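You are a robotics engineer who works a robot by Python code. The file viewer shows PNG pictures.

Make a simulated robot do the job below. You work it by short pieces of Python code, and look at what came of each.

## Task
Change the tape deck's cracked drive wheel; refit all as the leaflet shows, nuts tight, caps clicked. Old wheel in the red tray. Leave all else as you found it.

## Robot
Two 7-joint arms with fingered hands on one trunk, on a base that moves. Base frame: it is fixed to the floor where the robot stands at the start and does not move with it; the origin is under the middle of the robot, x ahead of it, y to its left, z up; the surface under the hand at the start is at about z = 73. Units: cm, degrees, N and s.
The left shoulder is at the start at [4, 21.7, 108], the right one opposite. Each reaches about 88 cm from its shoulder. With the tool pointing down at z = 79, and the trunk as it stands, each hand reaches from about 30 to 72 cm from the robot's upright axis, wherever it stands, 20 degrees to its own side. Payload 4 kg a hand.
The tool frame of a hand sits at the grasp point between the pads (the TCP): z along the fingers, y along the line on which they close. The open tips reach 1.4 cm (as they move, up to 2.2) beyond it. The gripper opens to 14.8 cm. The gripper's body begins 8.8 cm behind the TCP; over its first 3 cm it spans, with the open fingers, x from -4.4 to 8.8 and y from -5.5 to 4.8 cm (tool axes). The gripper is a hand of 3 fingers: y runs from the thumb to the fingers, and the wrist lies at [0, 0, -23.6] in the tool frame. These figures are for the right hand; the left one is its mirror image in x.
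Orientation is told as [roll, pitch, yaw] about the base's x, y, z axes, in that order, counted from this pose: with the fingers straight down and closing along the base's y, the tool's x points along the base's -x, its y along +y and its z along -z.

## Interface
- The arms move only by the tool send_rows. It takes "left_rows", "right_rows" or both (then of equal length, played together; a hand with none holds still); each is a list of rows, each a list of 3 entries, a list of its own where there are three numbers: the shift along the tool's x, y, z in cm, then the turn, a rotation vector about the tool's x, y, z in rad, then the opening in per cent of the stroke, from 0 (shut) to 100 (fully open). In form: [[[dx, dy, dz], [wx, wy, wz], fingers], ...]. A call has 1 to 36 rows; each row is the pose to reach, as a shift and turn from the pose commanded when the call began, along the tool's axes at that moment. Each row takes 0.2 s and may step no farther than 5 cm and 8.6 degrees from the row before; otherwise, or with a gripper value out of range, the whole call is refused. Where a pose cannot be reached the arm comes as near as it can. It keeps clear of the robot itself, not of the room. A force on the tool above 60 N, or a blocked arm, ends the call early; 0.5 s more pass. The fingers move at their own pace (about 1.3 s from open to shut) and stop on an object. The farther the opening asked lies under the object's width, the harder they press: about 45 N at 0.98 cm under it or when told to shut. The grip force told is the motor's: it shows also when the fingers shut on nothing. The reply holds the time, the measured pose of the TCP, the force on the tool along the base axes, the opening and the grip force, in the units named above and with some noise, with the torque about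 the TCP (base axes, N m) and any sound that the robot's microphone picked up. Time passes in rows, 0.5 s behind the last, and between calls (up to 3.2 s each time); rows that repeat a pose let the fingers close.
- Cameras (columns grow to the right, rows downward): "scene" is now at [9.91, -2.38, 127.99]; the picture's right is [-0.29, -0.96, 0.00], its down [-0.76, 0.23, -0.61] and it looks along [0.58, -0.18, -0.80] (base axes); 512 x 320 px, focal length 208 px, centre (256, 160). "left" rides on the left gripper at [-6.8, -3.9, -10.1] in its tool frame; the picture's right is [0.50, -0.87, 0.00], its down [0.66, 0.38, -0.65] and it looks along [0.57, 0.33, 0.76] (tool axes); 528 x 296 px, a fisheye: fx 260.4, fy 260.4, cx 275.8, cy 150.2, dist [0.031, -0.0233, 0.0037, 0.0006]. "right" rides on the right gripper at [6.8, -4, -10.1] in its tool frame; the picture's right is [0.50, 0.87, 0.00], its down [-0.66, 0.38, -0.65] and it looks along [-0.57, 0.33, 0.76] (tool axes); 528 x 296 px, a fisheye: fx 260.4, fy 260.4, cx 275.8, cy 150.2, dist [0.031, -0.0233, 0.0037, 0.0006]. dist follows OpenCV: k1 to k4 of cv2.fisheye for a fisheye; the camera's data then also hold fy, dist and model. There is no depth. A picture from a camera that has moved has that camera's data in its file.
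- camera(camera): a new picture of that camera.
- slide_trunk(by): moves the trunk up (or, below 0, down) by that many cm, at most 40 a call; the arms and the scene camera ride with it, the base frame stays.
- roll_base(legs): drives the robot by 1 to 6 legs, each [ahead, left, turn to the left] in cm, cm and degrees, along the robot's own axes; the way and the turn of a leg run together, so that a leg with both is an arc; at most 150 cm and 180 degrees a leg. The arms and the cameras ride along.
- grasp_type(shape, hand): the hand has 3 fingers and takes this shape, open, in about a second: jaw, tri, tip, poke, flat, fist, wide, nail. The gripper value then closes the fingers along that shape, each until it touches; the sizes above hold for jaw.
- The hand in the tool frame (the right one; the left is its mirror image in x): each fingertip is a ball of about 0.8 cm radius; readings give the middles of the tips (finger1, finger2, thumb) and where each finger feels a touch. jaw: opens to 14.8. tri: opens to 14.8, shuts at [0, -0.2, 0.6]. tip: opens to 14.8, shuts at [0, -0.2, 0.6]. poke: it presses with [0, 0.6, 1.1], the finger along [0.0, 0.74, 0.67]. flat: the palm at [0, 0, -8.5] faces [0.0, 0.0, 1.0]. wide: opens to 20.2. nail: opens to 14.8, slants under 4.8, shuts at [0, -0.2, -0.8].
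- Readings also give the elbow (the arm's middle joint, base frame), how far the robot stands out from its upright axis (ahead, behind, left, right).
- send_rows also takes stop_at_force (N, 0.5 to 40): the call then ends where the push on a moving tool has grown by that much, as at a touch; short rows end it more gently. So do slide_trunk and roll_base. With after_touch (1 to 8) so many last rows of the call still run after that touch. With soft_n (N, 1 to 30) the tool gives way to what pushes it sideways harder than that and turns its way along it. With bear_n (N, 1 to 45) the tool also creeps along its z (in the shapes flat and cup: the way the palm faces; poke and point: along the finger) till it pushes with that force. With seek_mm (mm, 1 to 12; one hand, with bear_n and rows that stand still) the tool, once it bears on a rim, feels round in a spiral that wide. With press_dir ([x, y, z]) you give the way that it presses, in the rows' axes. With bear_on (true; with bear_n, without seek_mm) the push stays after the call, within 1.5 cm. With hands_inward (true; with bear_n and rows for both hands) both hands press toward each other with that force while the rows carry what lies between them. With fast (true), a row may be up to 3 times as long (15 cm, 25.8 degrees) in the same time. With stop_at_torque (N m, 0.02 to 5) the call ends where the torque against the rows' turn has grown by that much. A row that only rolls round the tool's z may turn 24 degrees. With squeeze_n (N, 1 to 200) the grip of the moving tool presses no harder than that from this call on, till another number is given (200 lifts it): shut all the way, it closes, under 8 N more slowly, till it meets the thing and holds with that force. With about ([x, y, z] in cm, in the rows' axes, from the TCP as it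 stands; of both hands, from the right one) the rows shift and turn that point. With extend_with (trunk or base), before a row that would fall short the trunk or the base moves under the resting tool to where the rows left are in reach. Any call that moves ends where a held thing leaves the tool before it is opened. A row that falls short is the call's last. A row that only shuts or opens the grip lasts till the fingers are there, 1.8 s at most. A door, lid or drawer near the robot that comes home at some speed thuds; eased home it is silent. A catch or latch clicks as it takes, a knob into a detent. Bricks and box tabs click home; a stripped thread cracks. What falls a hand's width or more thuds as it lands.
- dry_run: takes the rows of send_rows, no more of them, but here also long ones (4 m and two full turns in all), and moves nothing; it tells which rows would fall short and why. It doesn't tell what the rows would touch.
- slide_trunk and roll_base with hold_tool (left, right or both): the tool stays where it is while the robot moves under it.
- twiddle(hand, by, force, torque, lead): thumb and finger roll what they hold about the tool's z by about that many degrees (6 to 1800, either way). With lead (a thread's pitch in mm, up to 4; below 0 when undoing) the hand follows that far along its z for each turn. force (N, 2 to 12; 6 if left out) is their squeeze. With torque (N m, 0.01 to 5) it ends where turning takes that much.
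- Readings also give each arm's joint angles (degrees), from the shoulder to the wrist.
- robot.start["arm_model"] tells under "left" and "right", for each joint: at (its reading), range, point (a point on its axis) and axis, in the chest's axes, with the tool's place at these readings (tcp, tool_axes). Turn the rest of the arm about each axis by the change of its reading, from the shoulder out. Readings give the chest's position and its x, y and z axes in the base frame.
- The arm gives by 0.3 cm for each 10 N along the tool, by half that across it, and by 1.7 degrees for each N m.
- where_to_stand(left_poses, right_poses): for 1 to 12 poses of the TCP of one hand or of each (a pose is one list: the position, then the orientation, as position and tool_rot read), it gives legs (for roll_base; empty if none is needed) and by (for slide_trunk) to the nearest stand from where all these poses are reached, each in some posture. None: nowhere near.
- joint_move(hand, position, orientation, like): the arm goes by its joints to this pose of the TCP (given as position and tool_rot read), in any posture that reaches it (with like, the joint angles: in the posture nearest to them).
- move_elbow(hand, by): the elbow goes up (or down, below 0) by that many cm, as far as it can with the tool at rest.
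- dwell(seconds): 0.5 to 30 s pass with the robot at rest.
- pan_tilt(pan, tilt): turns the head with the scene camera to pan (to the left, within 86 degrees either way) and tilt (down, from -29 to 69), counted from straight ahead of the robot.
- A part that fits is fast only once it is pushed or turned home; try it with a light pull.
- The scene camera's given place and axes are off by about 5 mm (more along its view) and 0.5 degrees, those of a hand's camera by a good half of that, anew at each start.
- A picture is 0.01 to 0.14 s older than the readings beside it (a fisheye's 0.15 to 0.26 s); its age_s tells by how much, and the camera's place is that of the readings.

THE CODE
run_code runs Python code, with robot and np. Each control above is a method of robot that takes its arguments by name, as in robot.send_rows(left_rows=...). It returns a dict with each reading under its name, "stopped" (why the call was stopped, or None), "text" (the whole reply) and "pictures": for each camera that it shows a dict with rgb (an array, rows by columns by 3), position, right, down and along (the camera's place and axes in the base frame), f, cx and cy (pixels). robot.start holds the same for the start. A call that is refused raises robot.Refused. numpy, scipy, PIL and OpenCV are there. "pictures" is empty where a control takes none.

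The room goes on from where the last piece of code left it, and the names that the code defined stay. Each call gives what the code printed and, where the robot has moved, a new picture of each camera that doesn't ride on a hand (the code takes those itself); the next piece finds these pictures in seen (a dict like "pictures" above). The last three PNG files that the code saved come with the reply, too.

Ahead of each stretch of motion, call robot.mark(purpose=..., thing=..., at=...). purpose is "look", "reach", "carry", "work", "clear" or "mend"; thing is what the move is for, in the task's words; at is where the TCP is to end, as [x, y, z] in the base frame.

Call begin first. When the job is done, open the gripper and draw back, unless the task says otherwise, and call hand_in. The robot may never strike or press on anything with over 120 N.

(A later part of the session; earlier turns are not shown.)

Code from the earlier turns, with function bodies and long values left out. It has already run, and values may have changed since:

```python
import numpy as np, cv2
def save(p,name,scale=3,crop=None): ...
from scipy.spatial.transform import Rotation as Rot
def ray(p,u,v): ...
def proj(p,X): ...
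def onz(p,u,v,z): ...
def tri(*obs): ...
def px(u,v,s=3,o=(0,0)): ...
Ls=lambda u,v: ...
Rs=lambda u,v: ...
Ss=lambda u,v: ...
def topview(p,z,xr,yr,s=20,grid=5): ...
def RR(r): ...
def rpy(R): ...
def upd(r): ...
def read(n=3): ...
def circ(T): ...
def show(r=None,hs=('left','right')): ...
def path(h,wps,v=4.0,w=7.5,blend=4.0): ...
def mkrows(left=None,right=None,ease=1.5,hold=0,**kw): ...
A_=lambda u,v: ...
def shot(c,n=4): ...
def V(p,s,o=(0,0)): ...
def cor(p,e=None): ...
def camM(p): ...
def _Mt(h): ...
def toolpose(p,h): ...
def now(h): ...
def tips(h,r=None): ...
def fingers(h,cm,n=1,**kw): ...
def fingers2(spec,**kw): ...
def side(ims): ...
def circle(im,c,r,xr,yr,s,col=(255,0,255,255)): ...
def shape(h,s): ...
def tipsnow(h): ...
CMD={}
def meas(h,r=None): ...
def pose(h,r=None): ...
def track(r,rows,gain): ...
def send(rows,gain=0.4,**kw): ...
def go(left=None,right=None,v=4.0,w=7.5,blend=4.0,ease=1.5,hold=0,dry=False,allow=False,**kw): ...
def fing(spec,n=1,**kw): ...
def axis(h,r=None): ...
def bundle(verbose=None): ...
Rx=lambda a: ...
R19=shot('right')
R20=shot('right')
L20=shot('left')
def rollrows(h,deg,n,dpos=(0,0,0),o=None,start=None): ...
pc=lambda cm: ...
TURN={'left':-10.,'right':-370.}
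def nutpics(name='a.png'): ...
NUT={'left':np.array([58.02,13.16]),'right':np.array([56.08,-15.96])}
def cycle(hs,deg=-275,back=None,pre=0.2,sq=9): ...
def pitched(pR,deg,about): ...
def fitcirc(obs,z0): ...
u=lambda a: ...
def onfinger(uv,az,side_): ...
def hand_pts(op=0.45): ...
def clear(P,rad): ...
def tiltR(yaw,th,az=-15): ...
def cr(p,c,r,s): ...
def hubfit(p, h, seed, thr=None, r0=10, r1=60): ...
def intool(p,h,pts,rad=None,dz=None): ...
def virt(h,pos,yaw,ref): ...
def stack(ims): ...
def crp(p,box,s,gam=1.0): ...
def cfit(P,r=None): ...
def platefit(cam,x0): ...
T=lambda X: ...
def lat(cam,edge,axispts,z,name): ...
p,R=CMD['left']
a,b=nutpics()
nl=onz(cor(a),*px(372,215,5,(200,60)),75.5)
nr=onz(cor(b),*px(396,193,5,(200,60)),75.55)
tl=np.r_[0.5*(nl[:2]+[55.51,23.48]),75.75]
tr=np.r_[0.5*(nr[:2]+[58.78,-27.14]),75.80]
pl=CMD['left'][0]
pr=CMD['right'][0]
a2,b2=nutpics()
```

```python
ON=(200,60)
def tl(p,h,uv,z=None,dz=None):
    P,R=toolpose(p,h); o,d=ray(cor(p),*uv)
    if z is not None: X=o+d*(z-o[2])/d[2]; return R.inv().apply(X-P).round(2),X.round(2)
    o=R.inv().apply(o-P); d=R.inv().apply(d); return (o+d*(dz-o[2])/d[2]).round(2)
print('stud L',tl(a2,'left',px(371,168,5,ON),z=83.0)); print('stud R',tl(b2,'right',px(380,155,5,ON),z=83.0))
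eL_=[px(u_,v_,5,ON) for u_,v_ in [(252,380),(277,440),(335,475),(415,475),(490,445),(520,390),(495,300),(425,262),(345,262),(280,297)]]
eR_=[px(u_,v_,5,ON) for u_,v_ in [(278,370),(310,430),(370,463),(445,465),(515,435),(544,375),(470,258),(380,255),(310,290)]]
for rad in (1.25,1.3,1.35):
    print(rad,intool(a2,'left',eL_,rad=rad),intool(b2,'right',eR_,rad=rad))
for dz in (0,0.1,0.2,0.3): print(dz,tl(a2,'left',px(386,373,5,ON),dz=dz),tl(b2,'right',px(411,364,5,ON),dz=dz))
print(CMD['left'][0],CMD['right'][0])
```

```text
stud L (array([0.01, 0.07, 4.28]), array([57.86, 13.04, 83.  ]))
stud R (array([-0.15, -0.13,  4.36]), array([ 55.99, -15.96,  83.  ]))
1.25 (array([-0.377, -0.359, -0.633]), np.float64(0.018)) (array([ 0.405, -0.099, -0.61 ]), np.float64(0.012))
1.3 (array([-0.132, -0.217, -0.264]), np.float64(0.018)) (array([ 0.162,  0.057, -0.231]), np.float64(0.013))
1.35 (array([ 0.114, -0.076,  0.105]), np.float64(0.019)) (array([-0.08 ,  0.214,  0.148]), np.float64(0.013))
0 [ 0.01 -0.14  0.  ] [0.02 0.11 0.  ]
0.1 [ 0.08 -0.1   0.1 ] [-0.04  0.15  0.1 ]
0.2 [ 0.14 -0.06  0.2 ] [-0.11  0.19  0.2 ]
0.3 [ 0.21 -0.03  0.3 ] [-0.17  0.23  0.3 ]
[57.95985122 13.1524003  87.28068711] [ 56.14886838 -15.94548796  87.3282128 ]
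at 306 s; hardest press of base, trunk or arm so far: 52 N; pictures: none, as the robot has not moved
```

```python
ml=meas('left')[0]; mr=meas('right')[0]
ql=CMD['left'][0][:2]+[0.04,-0.18]; qr=CMD['right'][0][:2]+[-0.28,-0.05]
r=go(left=[(np.r_[ql,86.4],200,0,0.35),(np.r_[ql,84.7],200,0)],right=[(np.r_[qr,86.4],250,0,0.35),(np.r_[qr,84.7],250,0)],v=0.2,ease=0,blend=0.2,stop_at_force=2.5)
axis('left');axis('right'); a3,b3=nutpics()
```

```text
t 308.5 stopped: None
  left [57.98, 13.02, 84.82] [-0.1, -0.2, -159.9] F [-1.5, 0.8, 1.3] M [0.06, 0.02, 0.01] w 2.24 g 6.8 tips [[-1.5, 0.86, 0.38], [1.63, 0.69, 0.5], [-0.01, -1.99, 0.6]]
  right [55.93, -16.0, 84.92] [-0.1, -0.2, -110.1] F [-0.9, -0.6, 0.3] M [0.02, -0.02, 0.0] w 2.11 g 6.9 tips [[1.64, 1.09, 0.63], [-1.6, 0.96, 0.51], [0.01, -1.66, 0.58]]
  | left_touch: [[-1.14, 0.37, 0.57], [1.2, 0.34, 0.51], [-0.02, -1.52, 0.68]]
  | right_touch: [[1.22, 0.73, 0.58], [-1.11, 0.8, 0.59], [0.09, -1.17, 0.58]]
  | left joints allow a turn about the tool's z of: [300.0, -40.0]
  | right joints allow a turn about the tool's z of: [330.0, -40.0]
  | hardest press of base, trunk or arm so far: 52 N
left TCP [57.99 12.87 84.78] [-1.000e-01 -2.000e-01 -1.599e+02] centre in tool [ 0.01 -0.16] dia 2.05 axis [57.95 13.03 84.29]
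right TCP [ 55.89 -15.99  84.88] [-1.000e-01 -2.000e-01 -1.101e+02] centre in tool [0.05 0.17] dia 2.06 axis [ 56.07 -16.    84.3 ]
at 308 s; hardest press of base, trunk or arm so far: 52 N; pictures: scene, a.png
```

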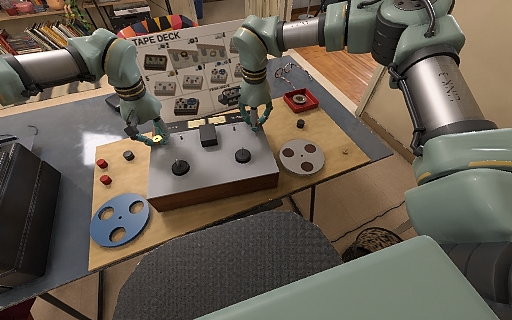

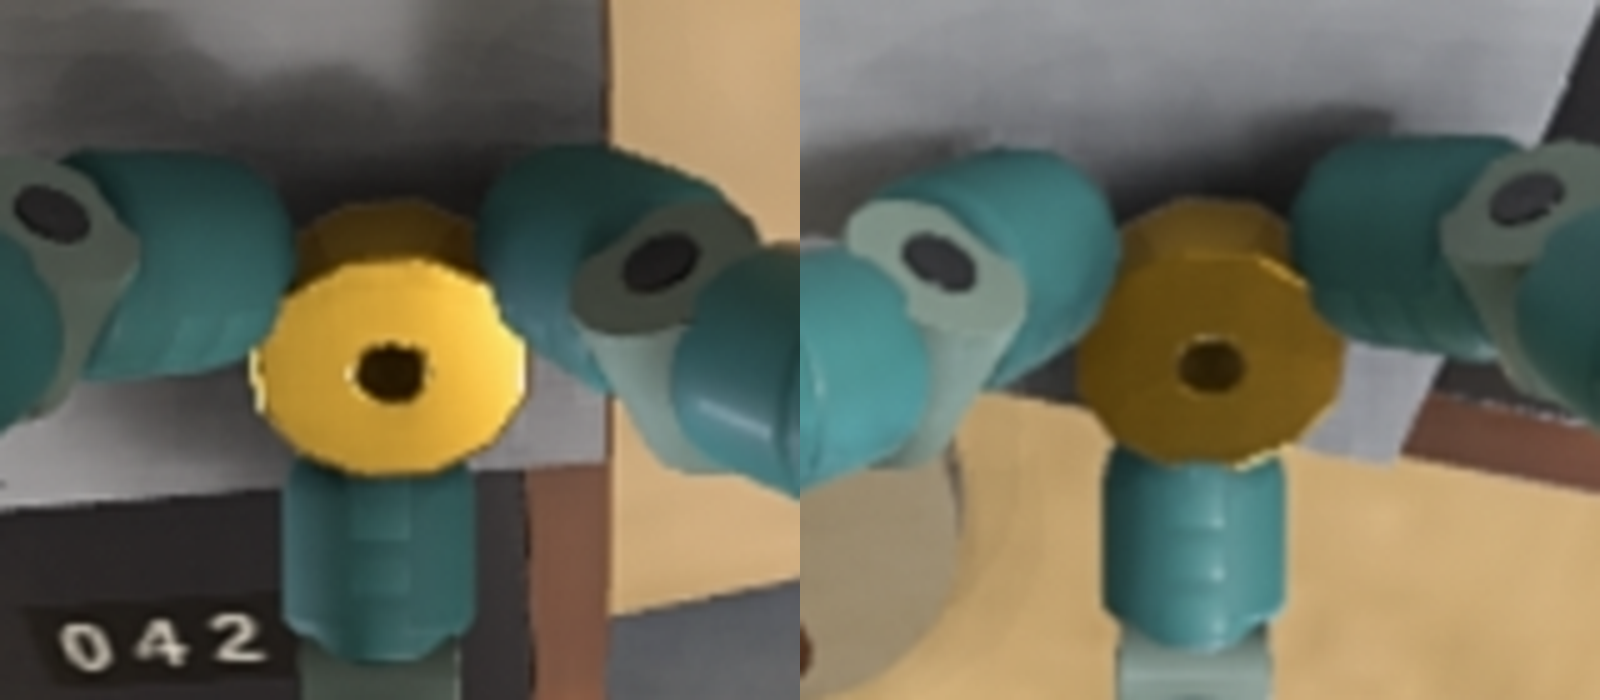

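```python
def eccrows(h,deg,n,c,dz0,dz1,o=0.,fix=(0,0)):
    tt=np.arange(1,n+1.); e=1.0
    S=np.where(tt<e+1e-9,tt**2/2,np.where(tt>n-e,(n-e)-(n-tt)**2/2,tt-e/2))/(n-e)
    rows=[]; c=np.r_[c,0.]; f=CMD[h][1].inv().apply(np.r_[fix,0.])
    for i,s in enumerate(S):
        Q=Rot.from_rotvec([0,0,np.radians(deg*s)]); d=c-Q.apply(c)+[0,0,dz0*min(1,(i+1)/3)+dz1*s]+f*min(1,(i+1)/4)
        rows.append([d.round(3).tolist(),[0,0,round(float(np.radians(deg*s)),5)],o])
    return rows
robot.mark(purpose='work',thing='nuts',at=[57.97,13.15,84.7])
print(CMD['left'][0],CMD['right'][0])
def mk(n): return {'left_rows':eccrows('left',270,n,[0.02,-0.15],0.05,0.09,fix=(0,0.04)),'right_rows':eccrows('right',270,n,[0.04,0.15],0.08,0.09)}
try:
    rows=mk(14); rows={k:v+v[-1:]*2 for k,v in rows.items()}
    r=send(rows,gain=0.0,squeeze_n=9)
except robot.Refused as e:
    print('refused',e)
else:
    axis('left');axis('right'); a4,b4=nutpics(); print(r['left_joint angles'],r['right_joint angles'],r['left_elbow'],r['right_elbow'])
```

```text
[57.99695144 12.93340072 84.73130773] [ 55.87614788 -15.99308086  84.77097945]
t 311.9 stopped: None
  left [57.97, 13.27, 84.6] [-0.2, 0.1, -69.9] F [1.2, 1.9, 1.5] M [0.02, -0.02, 0.06] w 2.33 g 8.8 tips [[-1.5, 0.86, 0.38], [1.7, 0.87, 0.45], [-0.05, -1.96, 0.58]]
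  right [55.84, -16.05, 84.62] [-0.2, 0.0, -20.3] F [-3.2, -1.2, 3.8] M [-0.01, 0.02, 0.01] w 2.07 g 9.1 tips [[1.54, 1.03, 0.67], [-1.7, 0.87, 0.49], [0.01, -1.66, 0.58]]
  | left_mean force: [1.43, 1.72, 1.86]
  | left_touch: [[-1.05, 0.49, 0.5], [1.25, 0.43, 0.48], [0.05, -1.41, 0.65]]
  | right_mean force: [-3.49, -0.79, 4.14]
  | right_touch: [[0.97, 0.81, 0.6], [-1.22, 0.72, 0.53], [-0.1, -1.21, 0.52]]
  | left joints allow a turn about the tool's z of: [30.0, -310.0]
  | right joints allow a turn about the tool's z of: [60.0, -310.0]
  | hardest press of base, trunk or arm so far: 52 N
left TCP [58.07 13.22 84.59] [ -0.2   0.1 -69.9] centre in tool [ 0.1 -0.1] dia 2.14 axis [57.94 13.28 84.12]
right TCP [ 55.86 -16.04  84.62] [ -0.2  -0.1 -20.3] centre in tool [-0.04  0.15] dia 2.02 axis [ 55.95 -15.92  84.04]
[105.6, 20.3, -118.2, 77.0, -94.7, 85.6, -134.9] [91.6, 29.7, -91.5, 85.2, -123.8, 108.6, 131.0] [38.28, 31.9, 115.93] [37.07, -37.19, 108.78]
at 312 s; hardest press of base, trunk or arm so far: 52 N; pictures: scene, a.png
```

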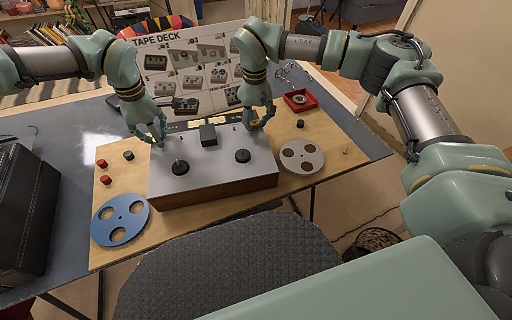

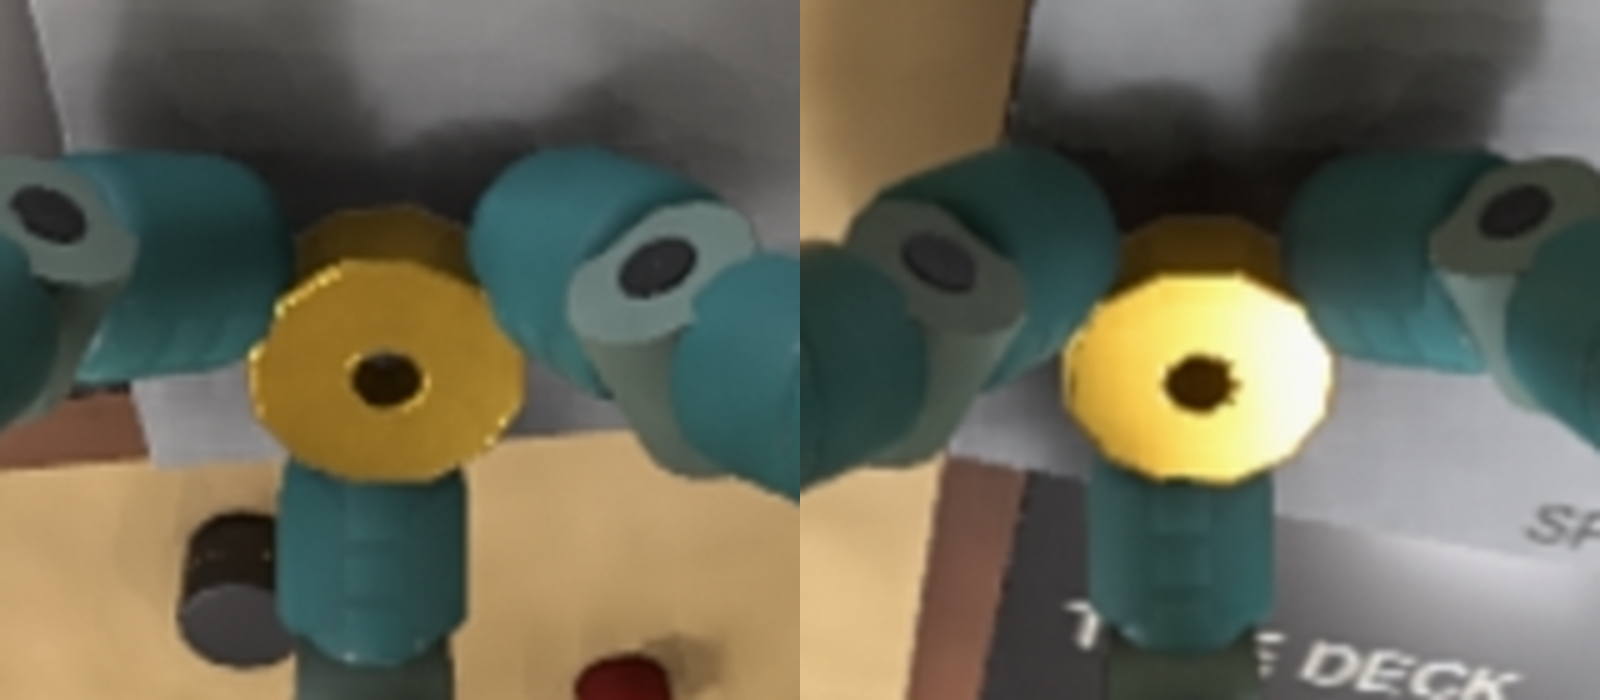

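```python
TURN['left']=-810; TURN['right']=-810
NUT['left']=np.array([57.97,13.15]); NUT['right']=np.array([56.05,-15.97])
r=cycle(('left','right'),deg=270,pre=-0.06,sq=8)
a5,b5=nutpics()
print(r['text'][:1500])
```

```text
t 321.4 stopped: None
  left [57.96, 13.2, 84.65] [0.1, -0.2, -69.6] F [1.7, 0.9, 0.0] M [0.02, -0.04, 0.02] w 2.23 g 7.5 tips [[-1.44, 0.88, 0.64], [1.58, 0.94, 0.53], [0.02, -1.81, 0.6]]
  right [56.01, -15.84, 84.6] [-0.3, 0.1, -19.9] F [-2.0, -3.2, 0.5] M [-0.03, 0.02, 0.0] w 2.07 g 7.8 tips [[1.45, 0.91, 0.59], [-1.7, 0.75, 0.55], [0.02, -2.0, 0.55]]
  | left_mean force: [2.35, 0.88, 0.01]
  | left_touch: [[-1.06, 0.56, 0.64], [1.29, 0.56, 0.47], [-0.01, -1.25, 0.53]]
  | right_mean force: [-0.78, -1.71, -0.04]
  | right_touch: [[1.06, 0.72, 0.63], [-1.22, 0.58, 0.52], [-0.07, -1.3, 0.57]]
  | left joints allow a turn about the tool's z of: [30.0, -310.0]
  | right joints allow a turn about the tool's z of: [60.0, -310.0]
  | hardest press of base, trunk or arm so far: 52 N
left TCP [58.02 13.07 84.68] [  0.1  -0.2 -69.6] centre in tool [ 0.09 -0.03] dia 1.96 axis [57.96 13.14 84.09]
   turns -1.5 cmd [57.97 13.15 84.77] j7 -133.8 elbow [38.4, 32.19, 116.07]
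right TCP [ 56.01 -15.89  84.7 ] [ -0.2   0.2 -19.9] centre in tool [-0.08 -0.15] dia 2.11 axis [ 56.03 -16.06  84.14]
   turns -1.5 cmd [ 56.05 -15.97  84.79] j7 131.2 elbow [37.38, -36.94, 109.36]
time_s: 321.4
left_position: [57.96, 13.2, 84.65]
left_tool_rot: [0.1, -0.2, -69.6]
left_wrist_force: [1.7, 0.9, 0.0]
left_mean force: [2.35, 0.88, 0.01]
left_moment: [0.02, -0.04, 0.02]
left_width: 2.23
left_gripper_force: 7.5
left_shape: tip
left_fingertips: [[-1.44, 0.88, 0.64], [1.58, 0.94, 0.53], [0.02, -1.81, 0.6]]
left_touch: [[-1.06, 0.56, 0.64], [1.29, 0.56, 0.47], [-0.01, -1.25, 0.53]]
left_joint angles: [105.5, 21.0, -117.3, 78.1, -95.7, 85.8, -133.8]
left_elbow: [38.4, 32.19, 116.07]
right_position: [56.01, -15.84, 84.6]
right_tool_rot: [-0.3, 0.1, -19.9]
right_wrist_force: [-2.0, -3.2, 0.5]
right_mean force: [-0.78, -1.71, -0.04]
right_moment: [-0.03, 0.02, 0.0]
right_width: 2.07
right_gripper_force: 7.8
right_shape: tip
right_fingertips: [[1.45, 0.91, 0.59], [-1.7, 0.75, 0.55], [0.02, -2.0, 0.55]]
right_touch: [[1.06, 0.72, 0.63], [-1.22, 0.58, 0.52], [-0.07, -1.3, 0.57]]
right_joint angles: [92.7, 29.4, -93.2, 84.9, -121.8, 107.2, 131.2]
right_elbow: [37.38, -36.94, 109.36]
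left joints allow a turn about the tool's z of: [30.0, -310.0]
right joints allow a turn about the tool's z of: [60.0, -310.0]
trunk travel left (down, up): [-24.9, 25.6]
robot x, y, heading: [0.14, 0.2, -0.2]
stands out: [63.6, 27.6, 40.2, 43.9]
chest position: [0.64, 0.09, 107.82]
chest axes: [[1.0, -0.0002, -0.0059], [0.0002, 1.0, 0.0005], [0.0059, -0.0005, 1.0]]
head pan, tilt: [-17.0, 52.4]
hardest press of base, trunk or arm so far: 52 N
at 321 s; hardest press of base, trunk or arm so far: 52 N; pictures: scene, a.png
```

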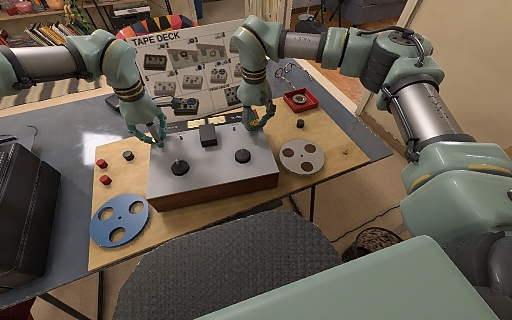

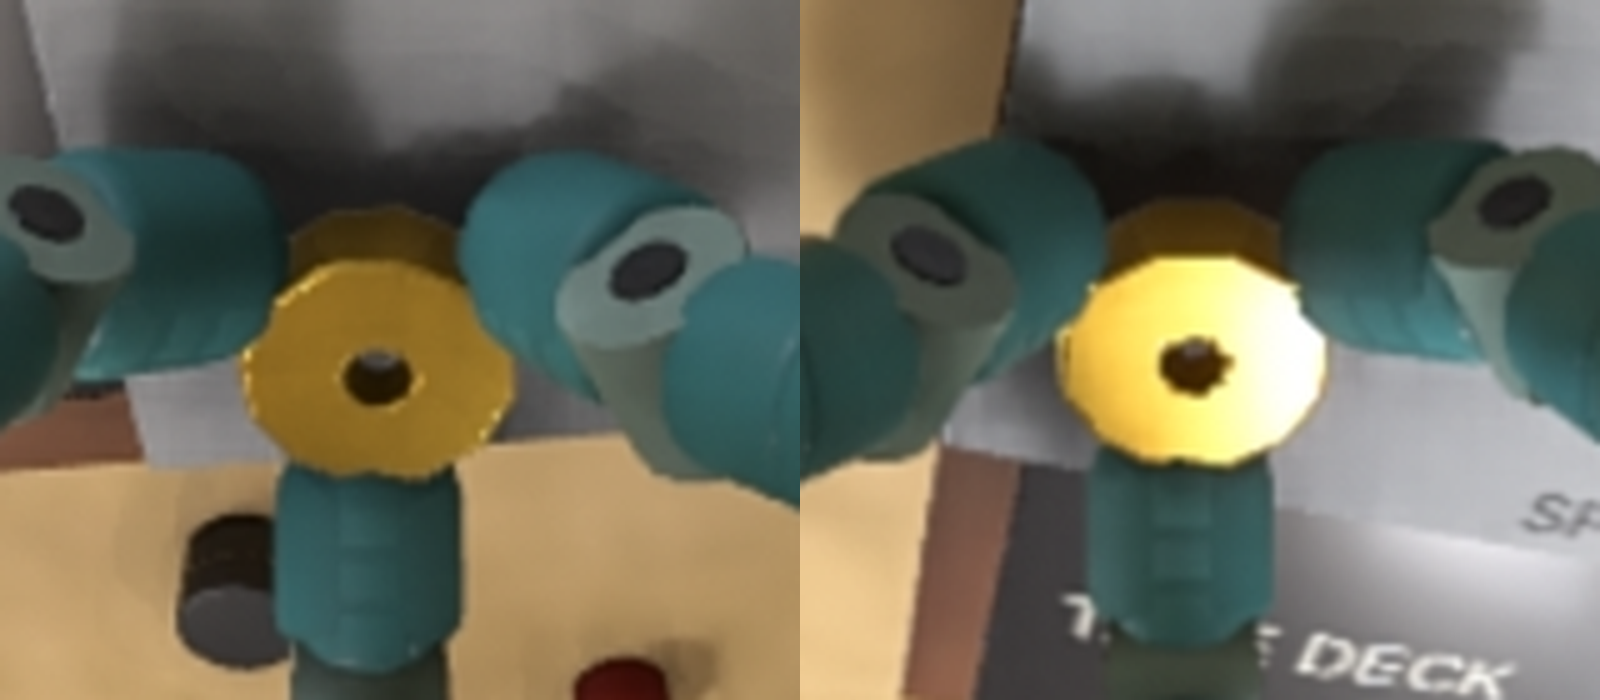

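```python
r=cycle(('left','right'),deg=270,pre=-0.03,sq=8)
a6,b6=nutpics()
for k in ('L15','L16','L17','L18','L19','L20','L21','R15','R16','R17','R18','R19','R20','R21'):
    if k in globals():
        h='left' if k[0]=='L' else 'right'; P,R=toolpose(globals()[k],h); print(k,P.round(2),rpy(R).round(0))
```

```text
t 330.1 stopped: None
  left [57.91, 13.21, 84.6] [-0.1, 0.1, -69.8] F [2.7, -0.7, -0.3] M [-0.02, -0.07, 0.04] w 2.22 g 7.8 tips [[-1.57, 0.9, 0.6], [1.58, 0.94, 0.53], [0.02, -1.81, 0.6]]
  right [55.99, -15.79, 84.59] [0.0, 0.2, -20.0] F [-1.7, -0.7, 2.0] M [0.05, -0.01, 0.02] w 2.23 g 7.6 tips [[1.5, 0.81, 0.6], [-1.73, 0.87, 0.59], [-0.02, -1.96, 0.47]]
  | left_mean force: [1.74, -0.7, -0.07]
  | left_touch: [[-1.2, 0.52, 0.66], [1.2, 0.6, 0.49], [0.01, -1.23, 0.64]]
  | right_mean force: [-1.0, -0.19, 0.89]
  | right_touch: [[0.97, 0.72, 0.61], [-1.23, 0.61, 0.58], [-0.23, -1.34, 0.47]]
  | left joints allow a turn about the tool's z of: [30.0, -310.0]
  | right joints allow a turn about the tool's z of: [60.0, -310.0]
  | hardest press of base, trunk or arm so far: 52 N
left TCP [57.98 13.08 84.64] [ -0.1   0.  -69.8] centre in tool [0.02 0.01] dia 2.04 axis [57.98 13.1  84.06]
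   turns -0.75 cmd [57.97 13.15 84.73] j7 -134.3 elbow [38.37, 32.26, 115.78]
right TCP [ 56.   -15.85  84.7 ] [  0.    0.2 -20. ] centre in tool [-0.13 -0.1 ] dia 2.13 axis [ 56.09 -15.99  84.15]
   turns -0.75 cmd [ 56.05 -15.97  84.74] j7 131.2 elbow [36.98, -37.07, 109.13]
L15 [ 47.85   4.84 100.95] [-90.  30.  -0.]
L20 [57.81 13.09 86.89] [ 0.  0. 65.]
L21 [57.77 13.12 86.85] [ 0.  0. 65.]
R15 [ 55.44 -13.37  88.65] [ 0.  0. 73.]
R16 [ 55.46 -13.49  85.22] [ 0.  0. 75.]
R17 [ 47.99  -0.9  101.  ] [-159.  -90. -111.]
R18 [ 56.03 -16.21  92.16] [ 0. -0. 30.]
R19 [ 56.25 -16.    86.99] [ 0. -0. 30.]
R20 [ 56.11 -16.06  84.74] [ 0. -0. 30.]
R21 [ 56.15 -15.71  84.8 ] [  -0.   -0. -150.]
at 330 s; hardest press of base, trunk or arm so far: 52 N; pictures: scene, a.png
```

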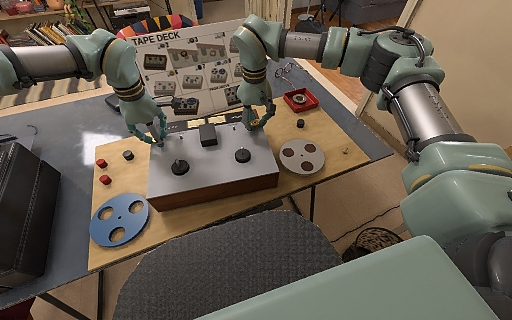

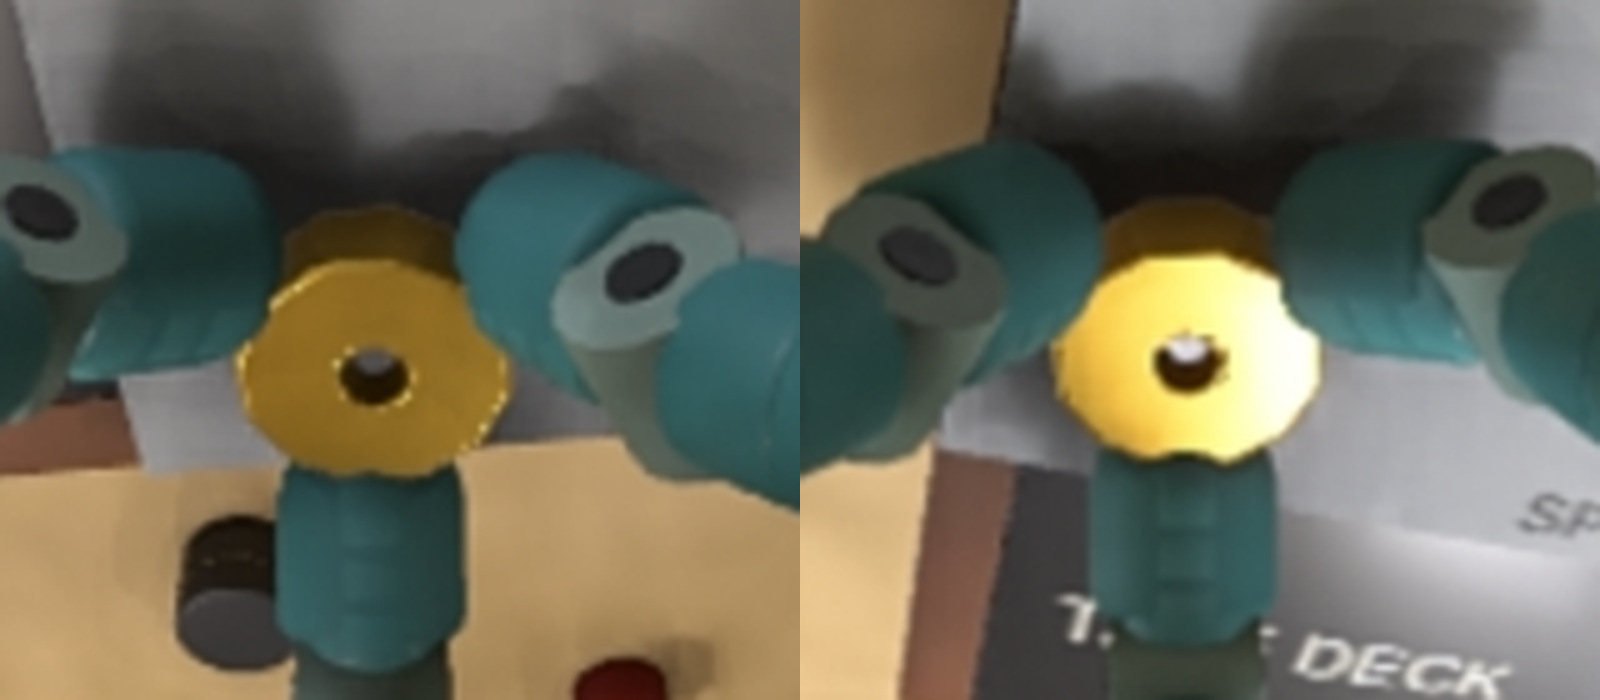

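```python
def rewind(hs,back,z=84.75,sq=10):
    rows={}
    for h in hs:
        p,R=CMD[h]
        rs=[[[0,0,0],[0,0,0],pc(3.5)]]
        n=max(2,int(np.ceil(abs(back)/22.5))+1)
        a,s=rollrows(h,back,n,np.r_[NUT[h],z]-p,pc(3.5)); rs+=a
        rs.append([a[-1][0],a[-1][1],0.]); rows[h+'_rows']=rs
    return send(rows,gain=0.0,squeeze_n=sq)
r=rewind(('left','right'),-270)
a7,b7=nutpics('b.png')
Y0={h:rpy(CMD[h][1])[2] for h in ('left','right')}
rows={h+'_rows':rollrows(h,270,22,[0,0,-0.09],0.)[0] for h in ('left','right')}
r=send(rows,gain=0.0,stop_at_torque=0.08)
for h in ('left','right'): axis(h); print('turned',(Y0[h]-rpy(meas(h)[1])[2])%360)
a8,b8=nutpics()
```

```text
t 335.9 stopped: None
  left [57.94, 13.2, 84.6] [-0.1, 0.1, -160.0] F [-0.2, -1.2, -0.3] M [0.0, 0.0, 0.01] w 2.27 g 9.8 tips [[-1.55, 0.81, 0.63], [1.61, 0.92, 0.49], [0.02, -1.81, 0.6]]
  right [56.02, -15.95, 84.59] [0.1, -0.2, -110.1] F [1.2, 0.8, -0.3] M [0.0, -0.03, -0.01] w 2.27 g 6.7 tips [[1.6, 0.94, 0.62], [-1.73, 0.87, 0.59], [-0.02, -1.96, 0.47]]
  | left_touch: [[-1.21, 0.65, 0.61], [1.25, 0.47, 0.51], [0.01, -1.32, 0.68]]
  | right_touch: [[1.04, 0.7, 0.57], [-1.21, 0.69, 0.6], [-0.17, -1.26, 0.4]]
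  | left joints allow a turn about the tool's z of: [300.0, -40.0]
  | right joints allow a turn about the tool's z of: [330.0, -40.0]
  | hardest press of base, trunk or arm so far: 52 N
t 340.8 stopped: None
  left [58.04, 13.22, 84.49] [0.2, 0.1, -70.0] F [2.8, 0.8, -0.4] M [0.0, 0.01, 0.0] w 2.23 g 10.2 tips [[-1.55, 0.81, 0.63], [1.61, 0.92, 0.49], [0.02, -1.81, 0.6]]
  right [55.95, -16.01, 84.54] [-0.2, -0.1, -19.9] F [-1.7, -1.5, -1.6] M [-0.01, 0.01, 0.01] w 2.37 g 10.1 tips [[1.52, 0.94, 0.56], [-1.58, 0.89, 0.61], [-0.01, -1.77, 0.57]]
  | left_touch: [[-1.15, 0.51, 0.59], [1.17, 0.5, 0.51], [-0.01, -1.32, 0.59]]
  | right_touch: [[0.94, 0.74, 0.56], [-1.22, 0.65, 0.66], [-0.18, -1.3, 0.48]]
  | left joints allow a turn about the tool's z of: [30.0, -310.0]
  | right joints allow a turn about the tool's z of: [60.0, -310.0]
  | hardest press of base, trunk or arm so far: 52 N
left TCP [58.03 13.09 84.5 ] [  0.2   0.1 -70. ] centre in tool [ 0.06 -0.01] dia 2.01 axis [58.01 13.15 83.92]
turned 270.0083855534778
right TCP [ 55.94 -15.95  84.5 ] [ -0.2  -0.1 -19.9] centre in tool [-0.02  0.02] dia 1.98 axis [ 55.96 -15.94  83.92]
turned 269.8542746805998
at 341 s; hardest press of base, trunk or arm so far: 52 N; pictures: scene, b.png, a.png
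```

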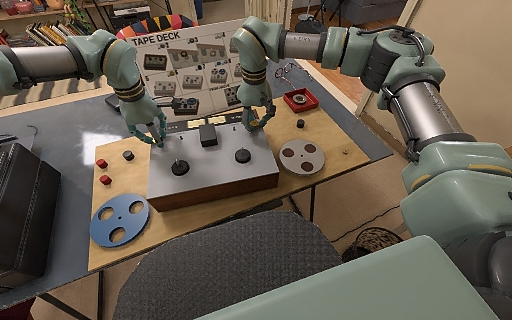

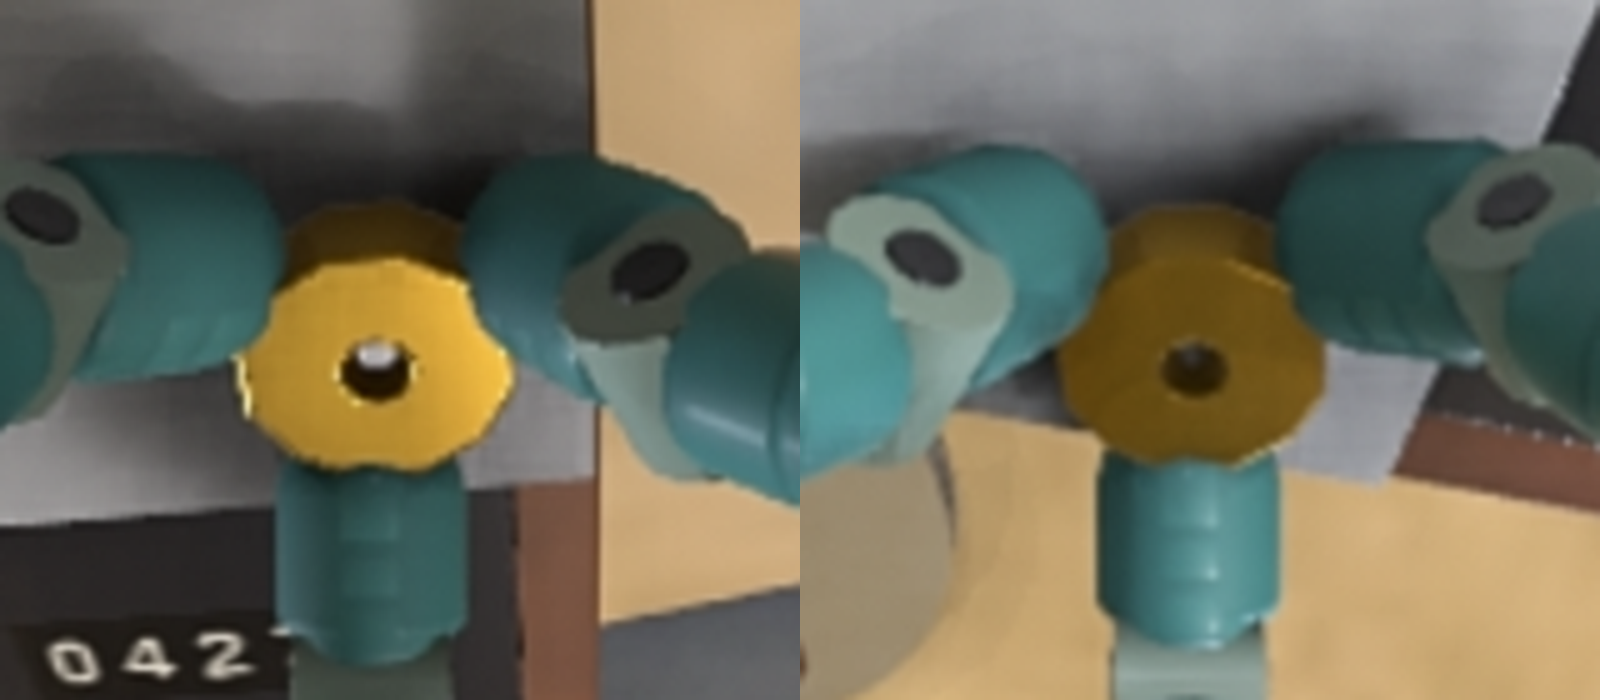

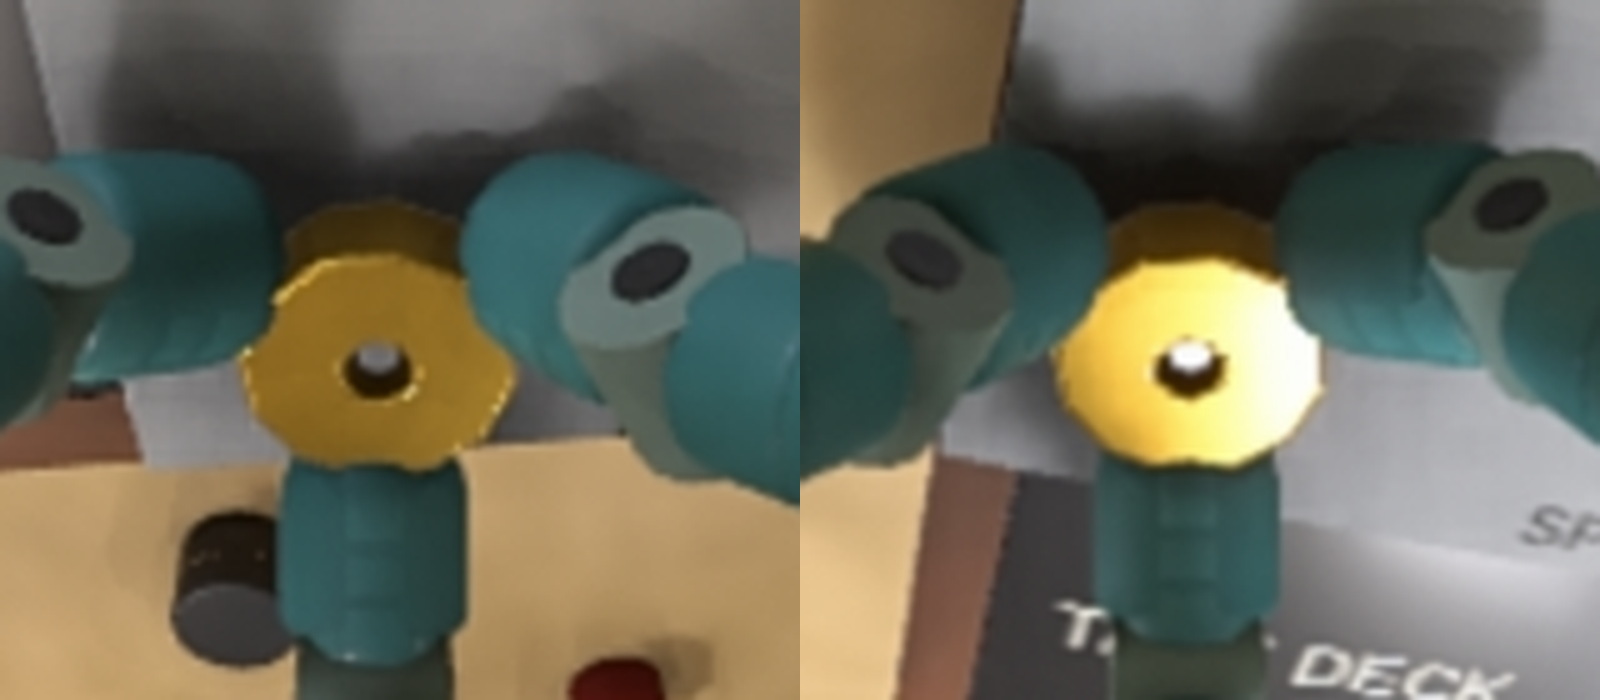

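```python
side([cr(R20,(278,133),30,9),cr(b8,(278,133),30,9),cr(a8,(276,133),30,9)]).save('a.png')
side([cr(R19,(278,110),30,9),cr(L20,(276,110),30,9)]).save('b.png')
```

```text
at 341 s; hardest press of base, trunk or arm so far: 52 N; pictures: a.png, b.png
```

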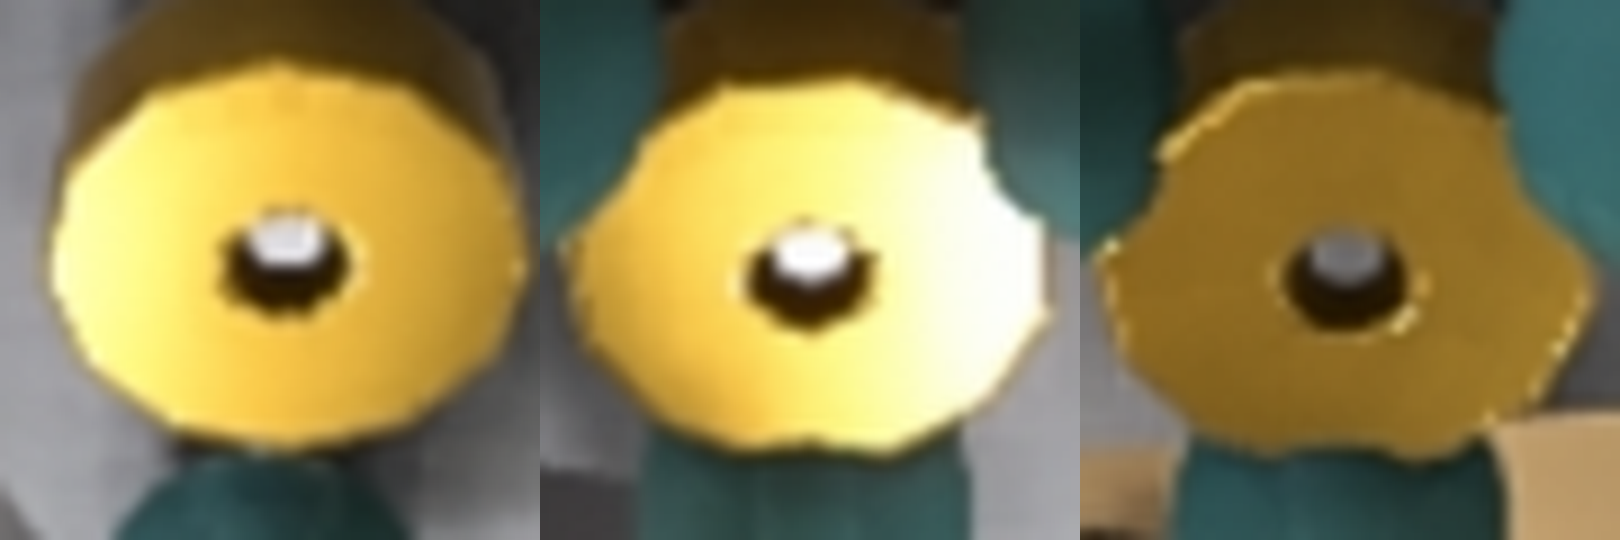

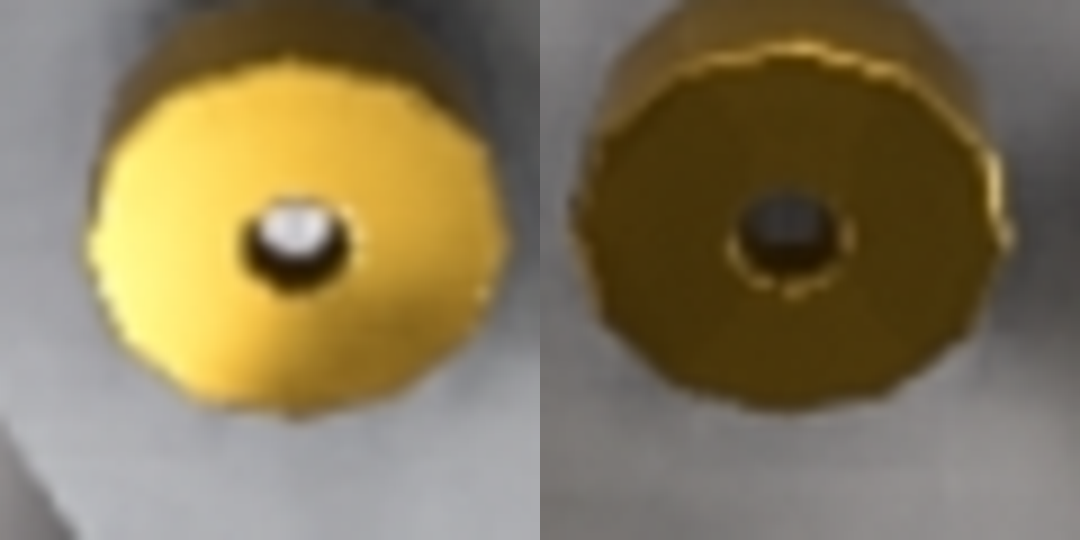

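```python
Y0={h:rpy(CMD[h][1])[2] for h in ('left','right')}
rows={'left_rows':rollrows('left',24,6,[0,0,0],0.)[0],'right_rows':rollrows('right',45,6,[0,0,0],0.)[0]}
r=send(rows,gain=0.0,stop_at_torque=0.08)
for h in ('left','right'): print('turned',(Y0[h]-rpy(meas(h)[1])[2])%360)
a9,b9=nutpics(); print(r['left_joint angles'],r['right_joint angles'])
```

```text
t 342.7 stopped: None
  left [58.03, 13.18, 84.47] [0.0, 0.0, -94.0] F [3.2, 0.1, 0.1] M [-0.01, 0.01, 0.04] w 2.22 g 10.2 tips [[-1.55, 0.81, 0.63], [1.61, 0.92, 0.49], [0.02, -1.81, 0.6]]
  right [55.96, -15.98, 84.52] [-0.2, -0.1, -65.0] F [-1.4, 2.0, -0.4] M [0.02, -0.02, 0.06] w 2.46 g 9.9 tips [[1.63, 0.93, 0.51], [-1.63, 1.06, 0.54], [-0.01, -1.77, 0.57]]
  | left_touch: [[-1.19, 0.52, 0.58], [1.17, 0.42, 0.51], [-0.06, -1.25, 0.52]]
  | right_touch: [[1.11, 0.74, 0.5], [-1.11, 0.64, 0.46], [-0.09, -1.25, 0.54]]
  | left joints allow a turn about the tool's z of: [10.0, -330.0]
  | right joints allow a turn about the tool's z of: [20.0, -350.0]
  | hardest press of base, trunk or arm so far: 52 N
turned 24.047566804321036
turned 45.00392268391312
[106.7, 20.5, -118.5, 78.0, -94.1, 85.4, -158.5] [89.5, 29.5, -86.9, 85.2, -128.4, 113.6, 173.3]
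at 343 s; hardest press of base, trunk or arm so far: 52 N; pictures: scene, a.png
```

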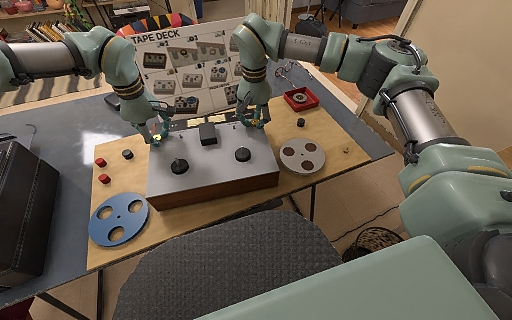

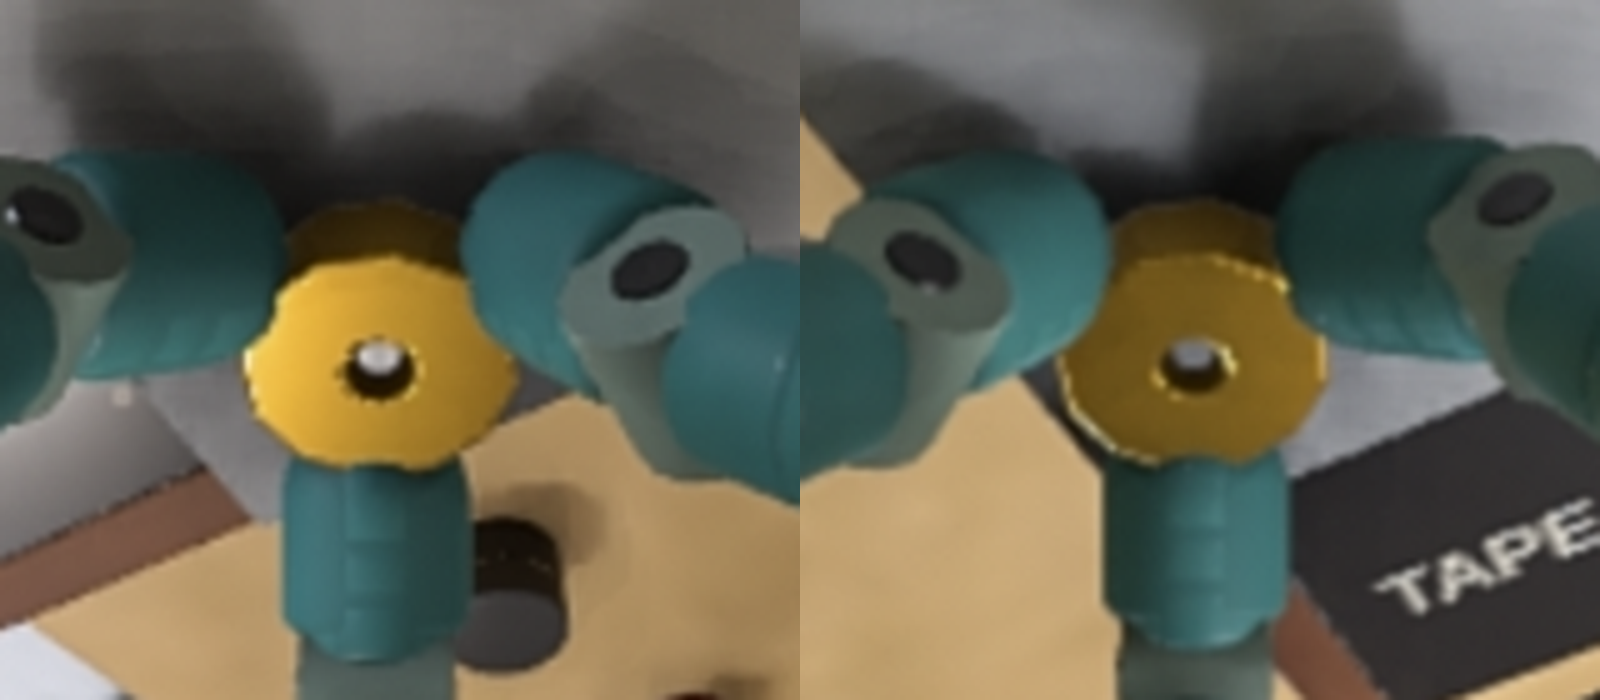

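```python
r=rewind(('left','right'),-150,z=84.75,sq=14)
a10,b10=nutpics('b.png')
Y0={h:rpy(CMD[h][1])[2] for h in ('left','right')}
rows={h+'_rows':rollrows(h,130,22,[0,0,-0.03],0.)[0] for h in ('left','right')}
r=send(rows,gain=0.0,stop_at_torque=0.11)
for h in ('left','right'): print('turned',(Y0[h]-rpy(meas(h)[1])[2])%360)
a11,b11=nutpics()
```

```text
t 347.3 stopped: None
  left [57.99, 13.27, 84.63] [-0.1, 0.3, 56.0] F [-0.8, -0.6, 0.4] M [-0.01, -0.01, 0.0] w 2.07 g 12.0 tips [[-1.55, 0.81, 0.63], [1.61, 0.92, 0.49], [0.02, -1.81, 0.6]]
  right [56.03, -15.85, 84.78] [0.1, 0.0, 84.8] F [0.8, 0.4, 1.0] M [0.0, -0.04, 0.02] w 2.25 g 13.7 tips [[1.66, 0.85, 0.59], [-1.55, 0.73, 0.5], [-0.01, -1.77, 0.57]]
  | left_touch: [[-1.13, 0.63, 0.58], [1.01, 0.7, 0.51], [-0.12, -1.34, 0.57]]
  | right_touch: [[1.09, 0.6, 0.69], [-1.05, 0.7, 0.41], [0.1, -1.39, 0.49]]
  | left joints allow a turn about the tool's z of: [160.0, -180.0]
  | right joints allow a turn about the tool's z of: [170.0, -200.0]
  | hardest press of base, trunk or arm so far: 52 N
t 350.5 stopped: stopped in row 9 (left hand): the torque grew by the amount asked; the commanded pose is now the measured one
  left [58.03, 13.25, 84.61] [-0.2, 0.0, 8.5] F [-1.9, 0.8, -0.1] M [-0.01, 0.0, 0.09] w 2.1 g 13.9 tips [[-1.55, 0.81, 0.63], [1.61, 0.92, 0.49], [0.02, -1.81, 0.6]]
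  right [56.03, -15.99, 84.7] [0.1, 0.0, 37.4] F [-1.5, -2.3, -0.2] M [-0.01, -0.06, 0.11] w 2.22 g 13.7 tips [[1.45, 0.76, 0.54], [-1.58, 1.02, 0.5], [-0.01, -1.77, 0.57]]
  | left_touch: [[-1.12, 0.53, 0.63], [1.11, 0.79, 0.5], [-0.08, -1.37, 0.54]]
  | right_touch: [[1.01, 0.57, 0.49], [-1.18, 0.59, 0.56], [-0.03, -1.34, 0.47]]
  | left joints allow a turn about the tool's z of: [110.0, -230.0]
  | right joints allow a turn about the tool's z of: [120.0, -250.0]
  | hardest press of base, trunk or arm so far: 52 N
  | stopped in row 9 (left hand): the torque grew by the amount asked; the commanded pose is now the measured one
turned 47.50850737002091
turned 47.55068833767078
at 351 s; hardest press of base, trunk or arm so far: 52 N; pictures: scene, b.png, a.png
```

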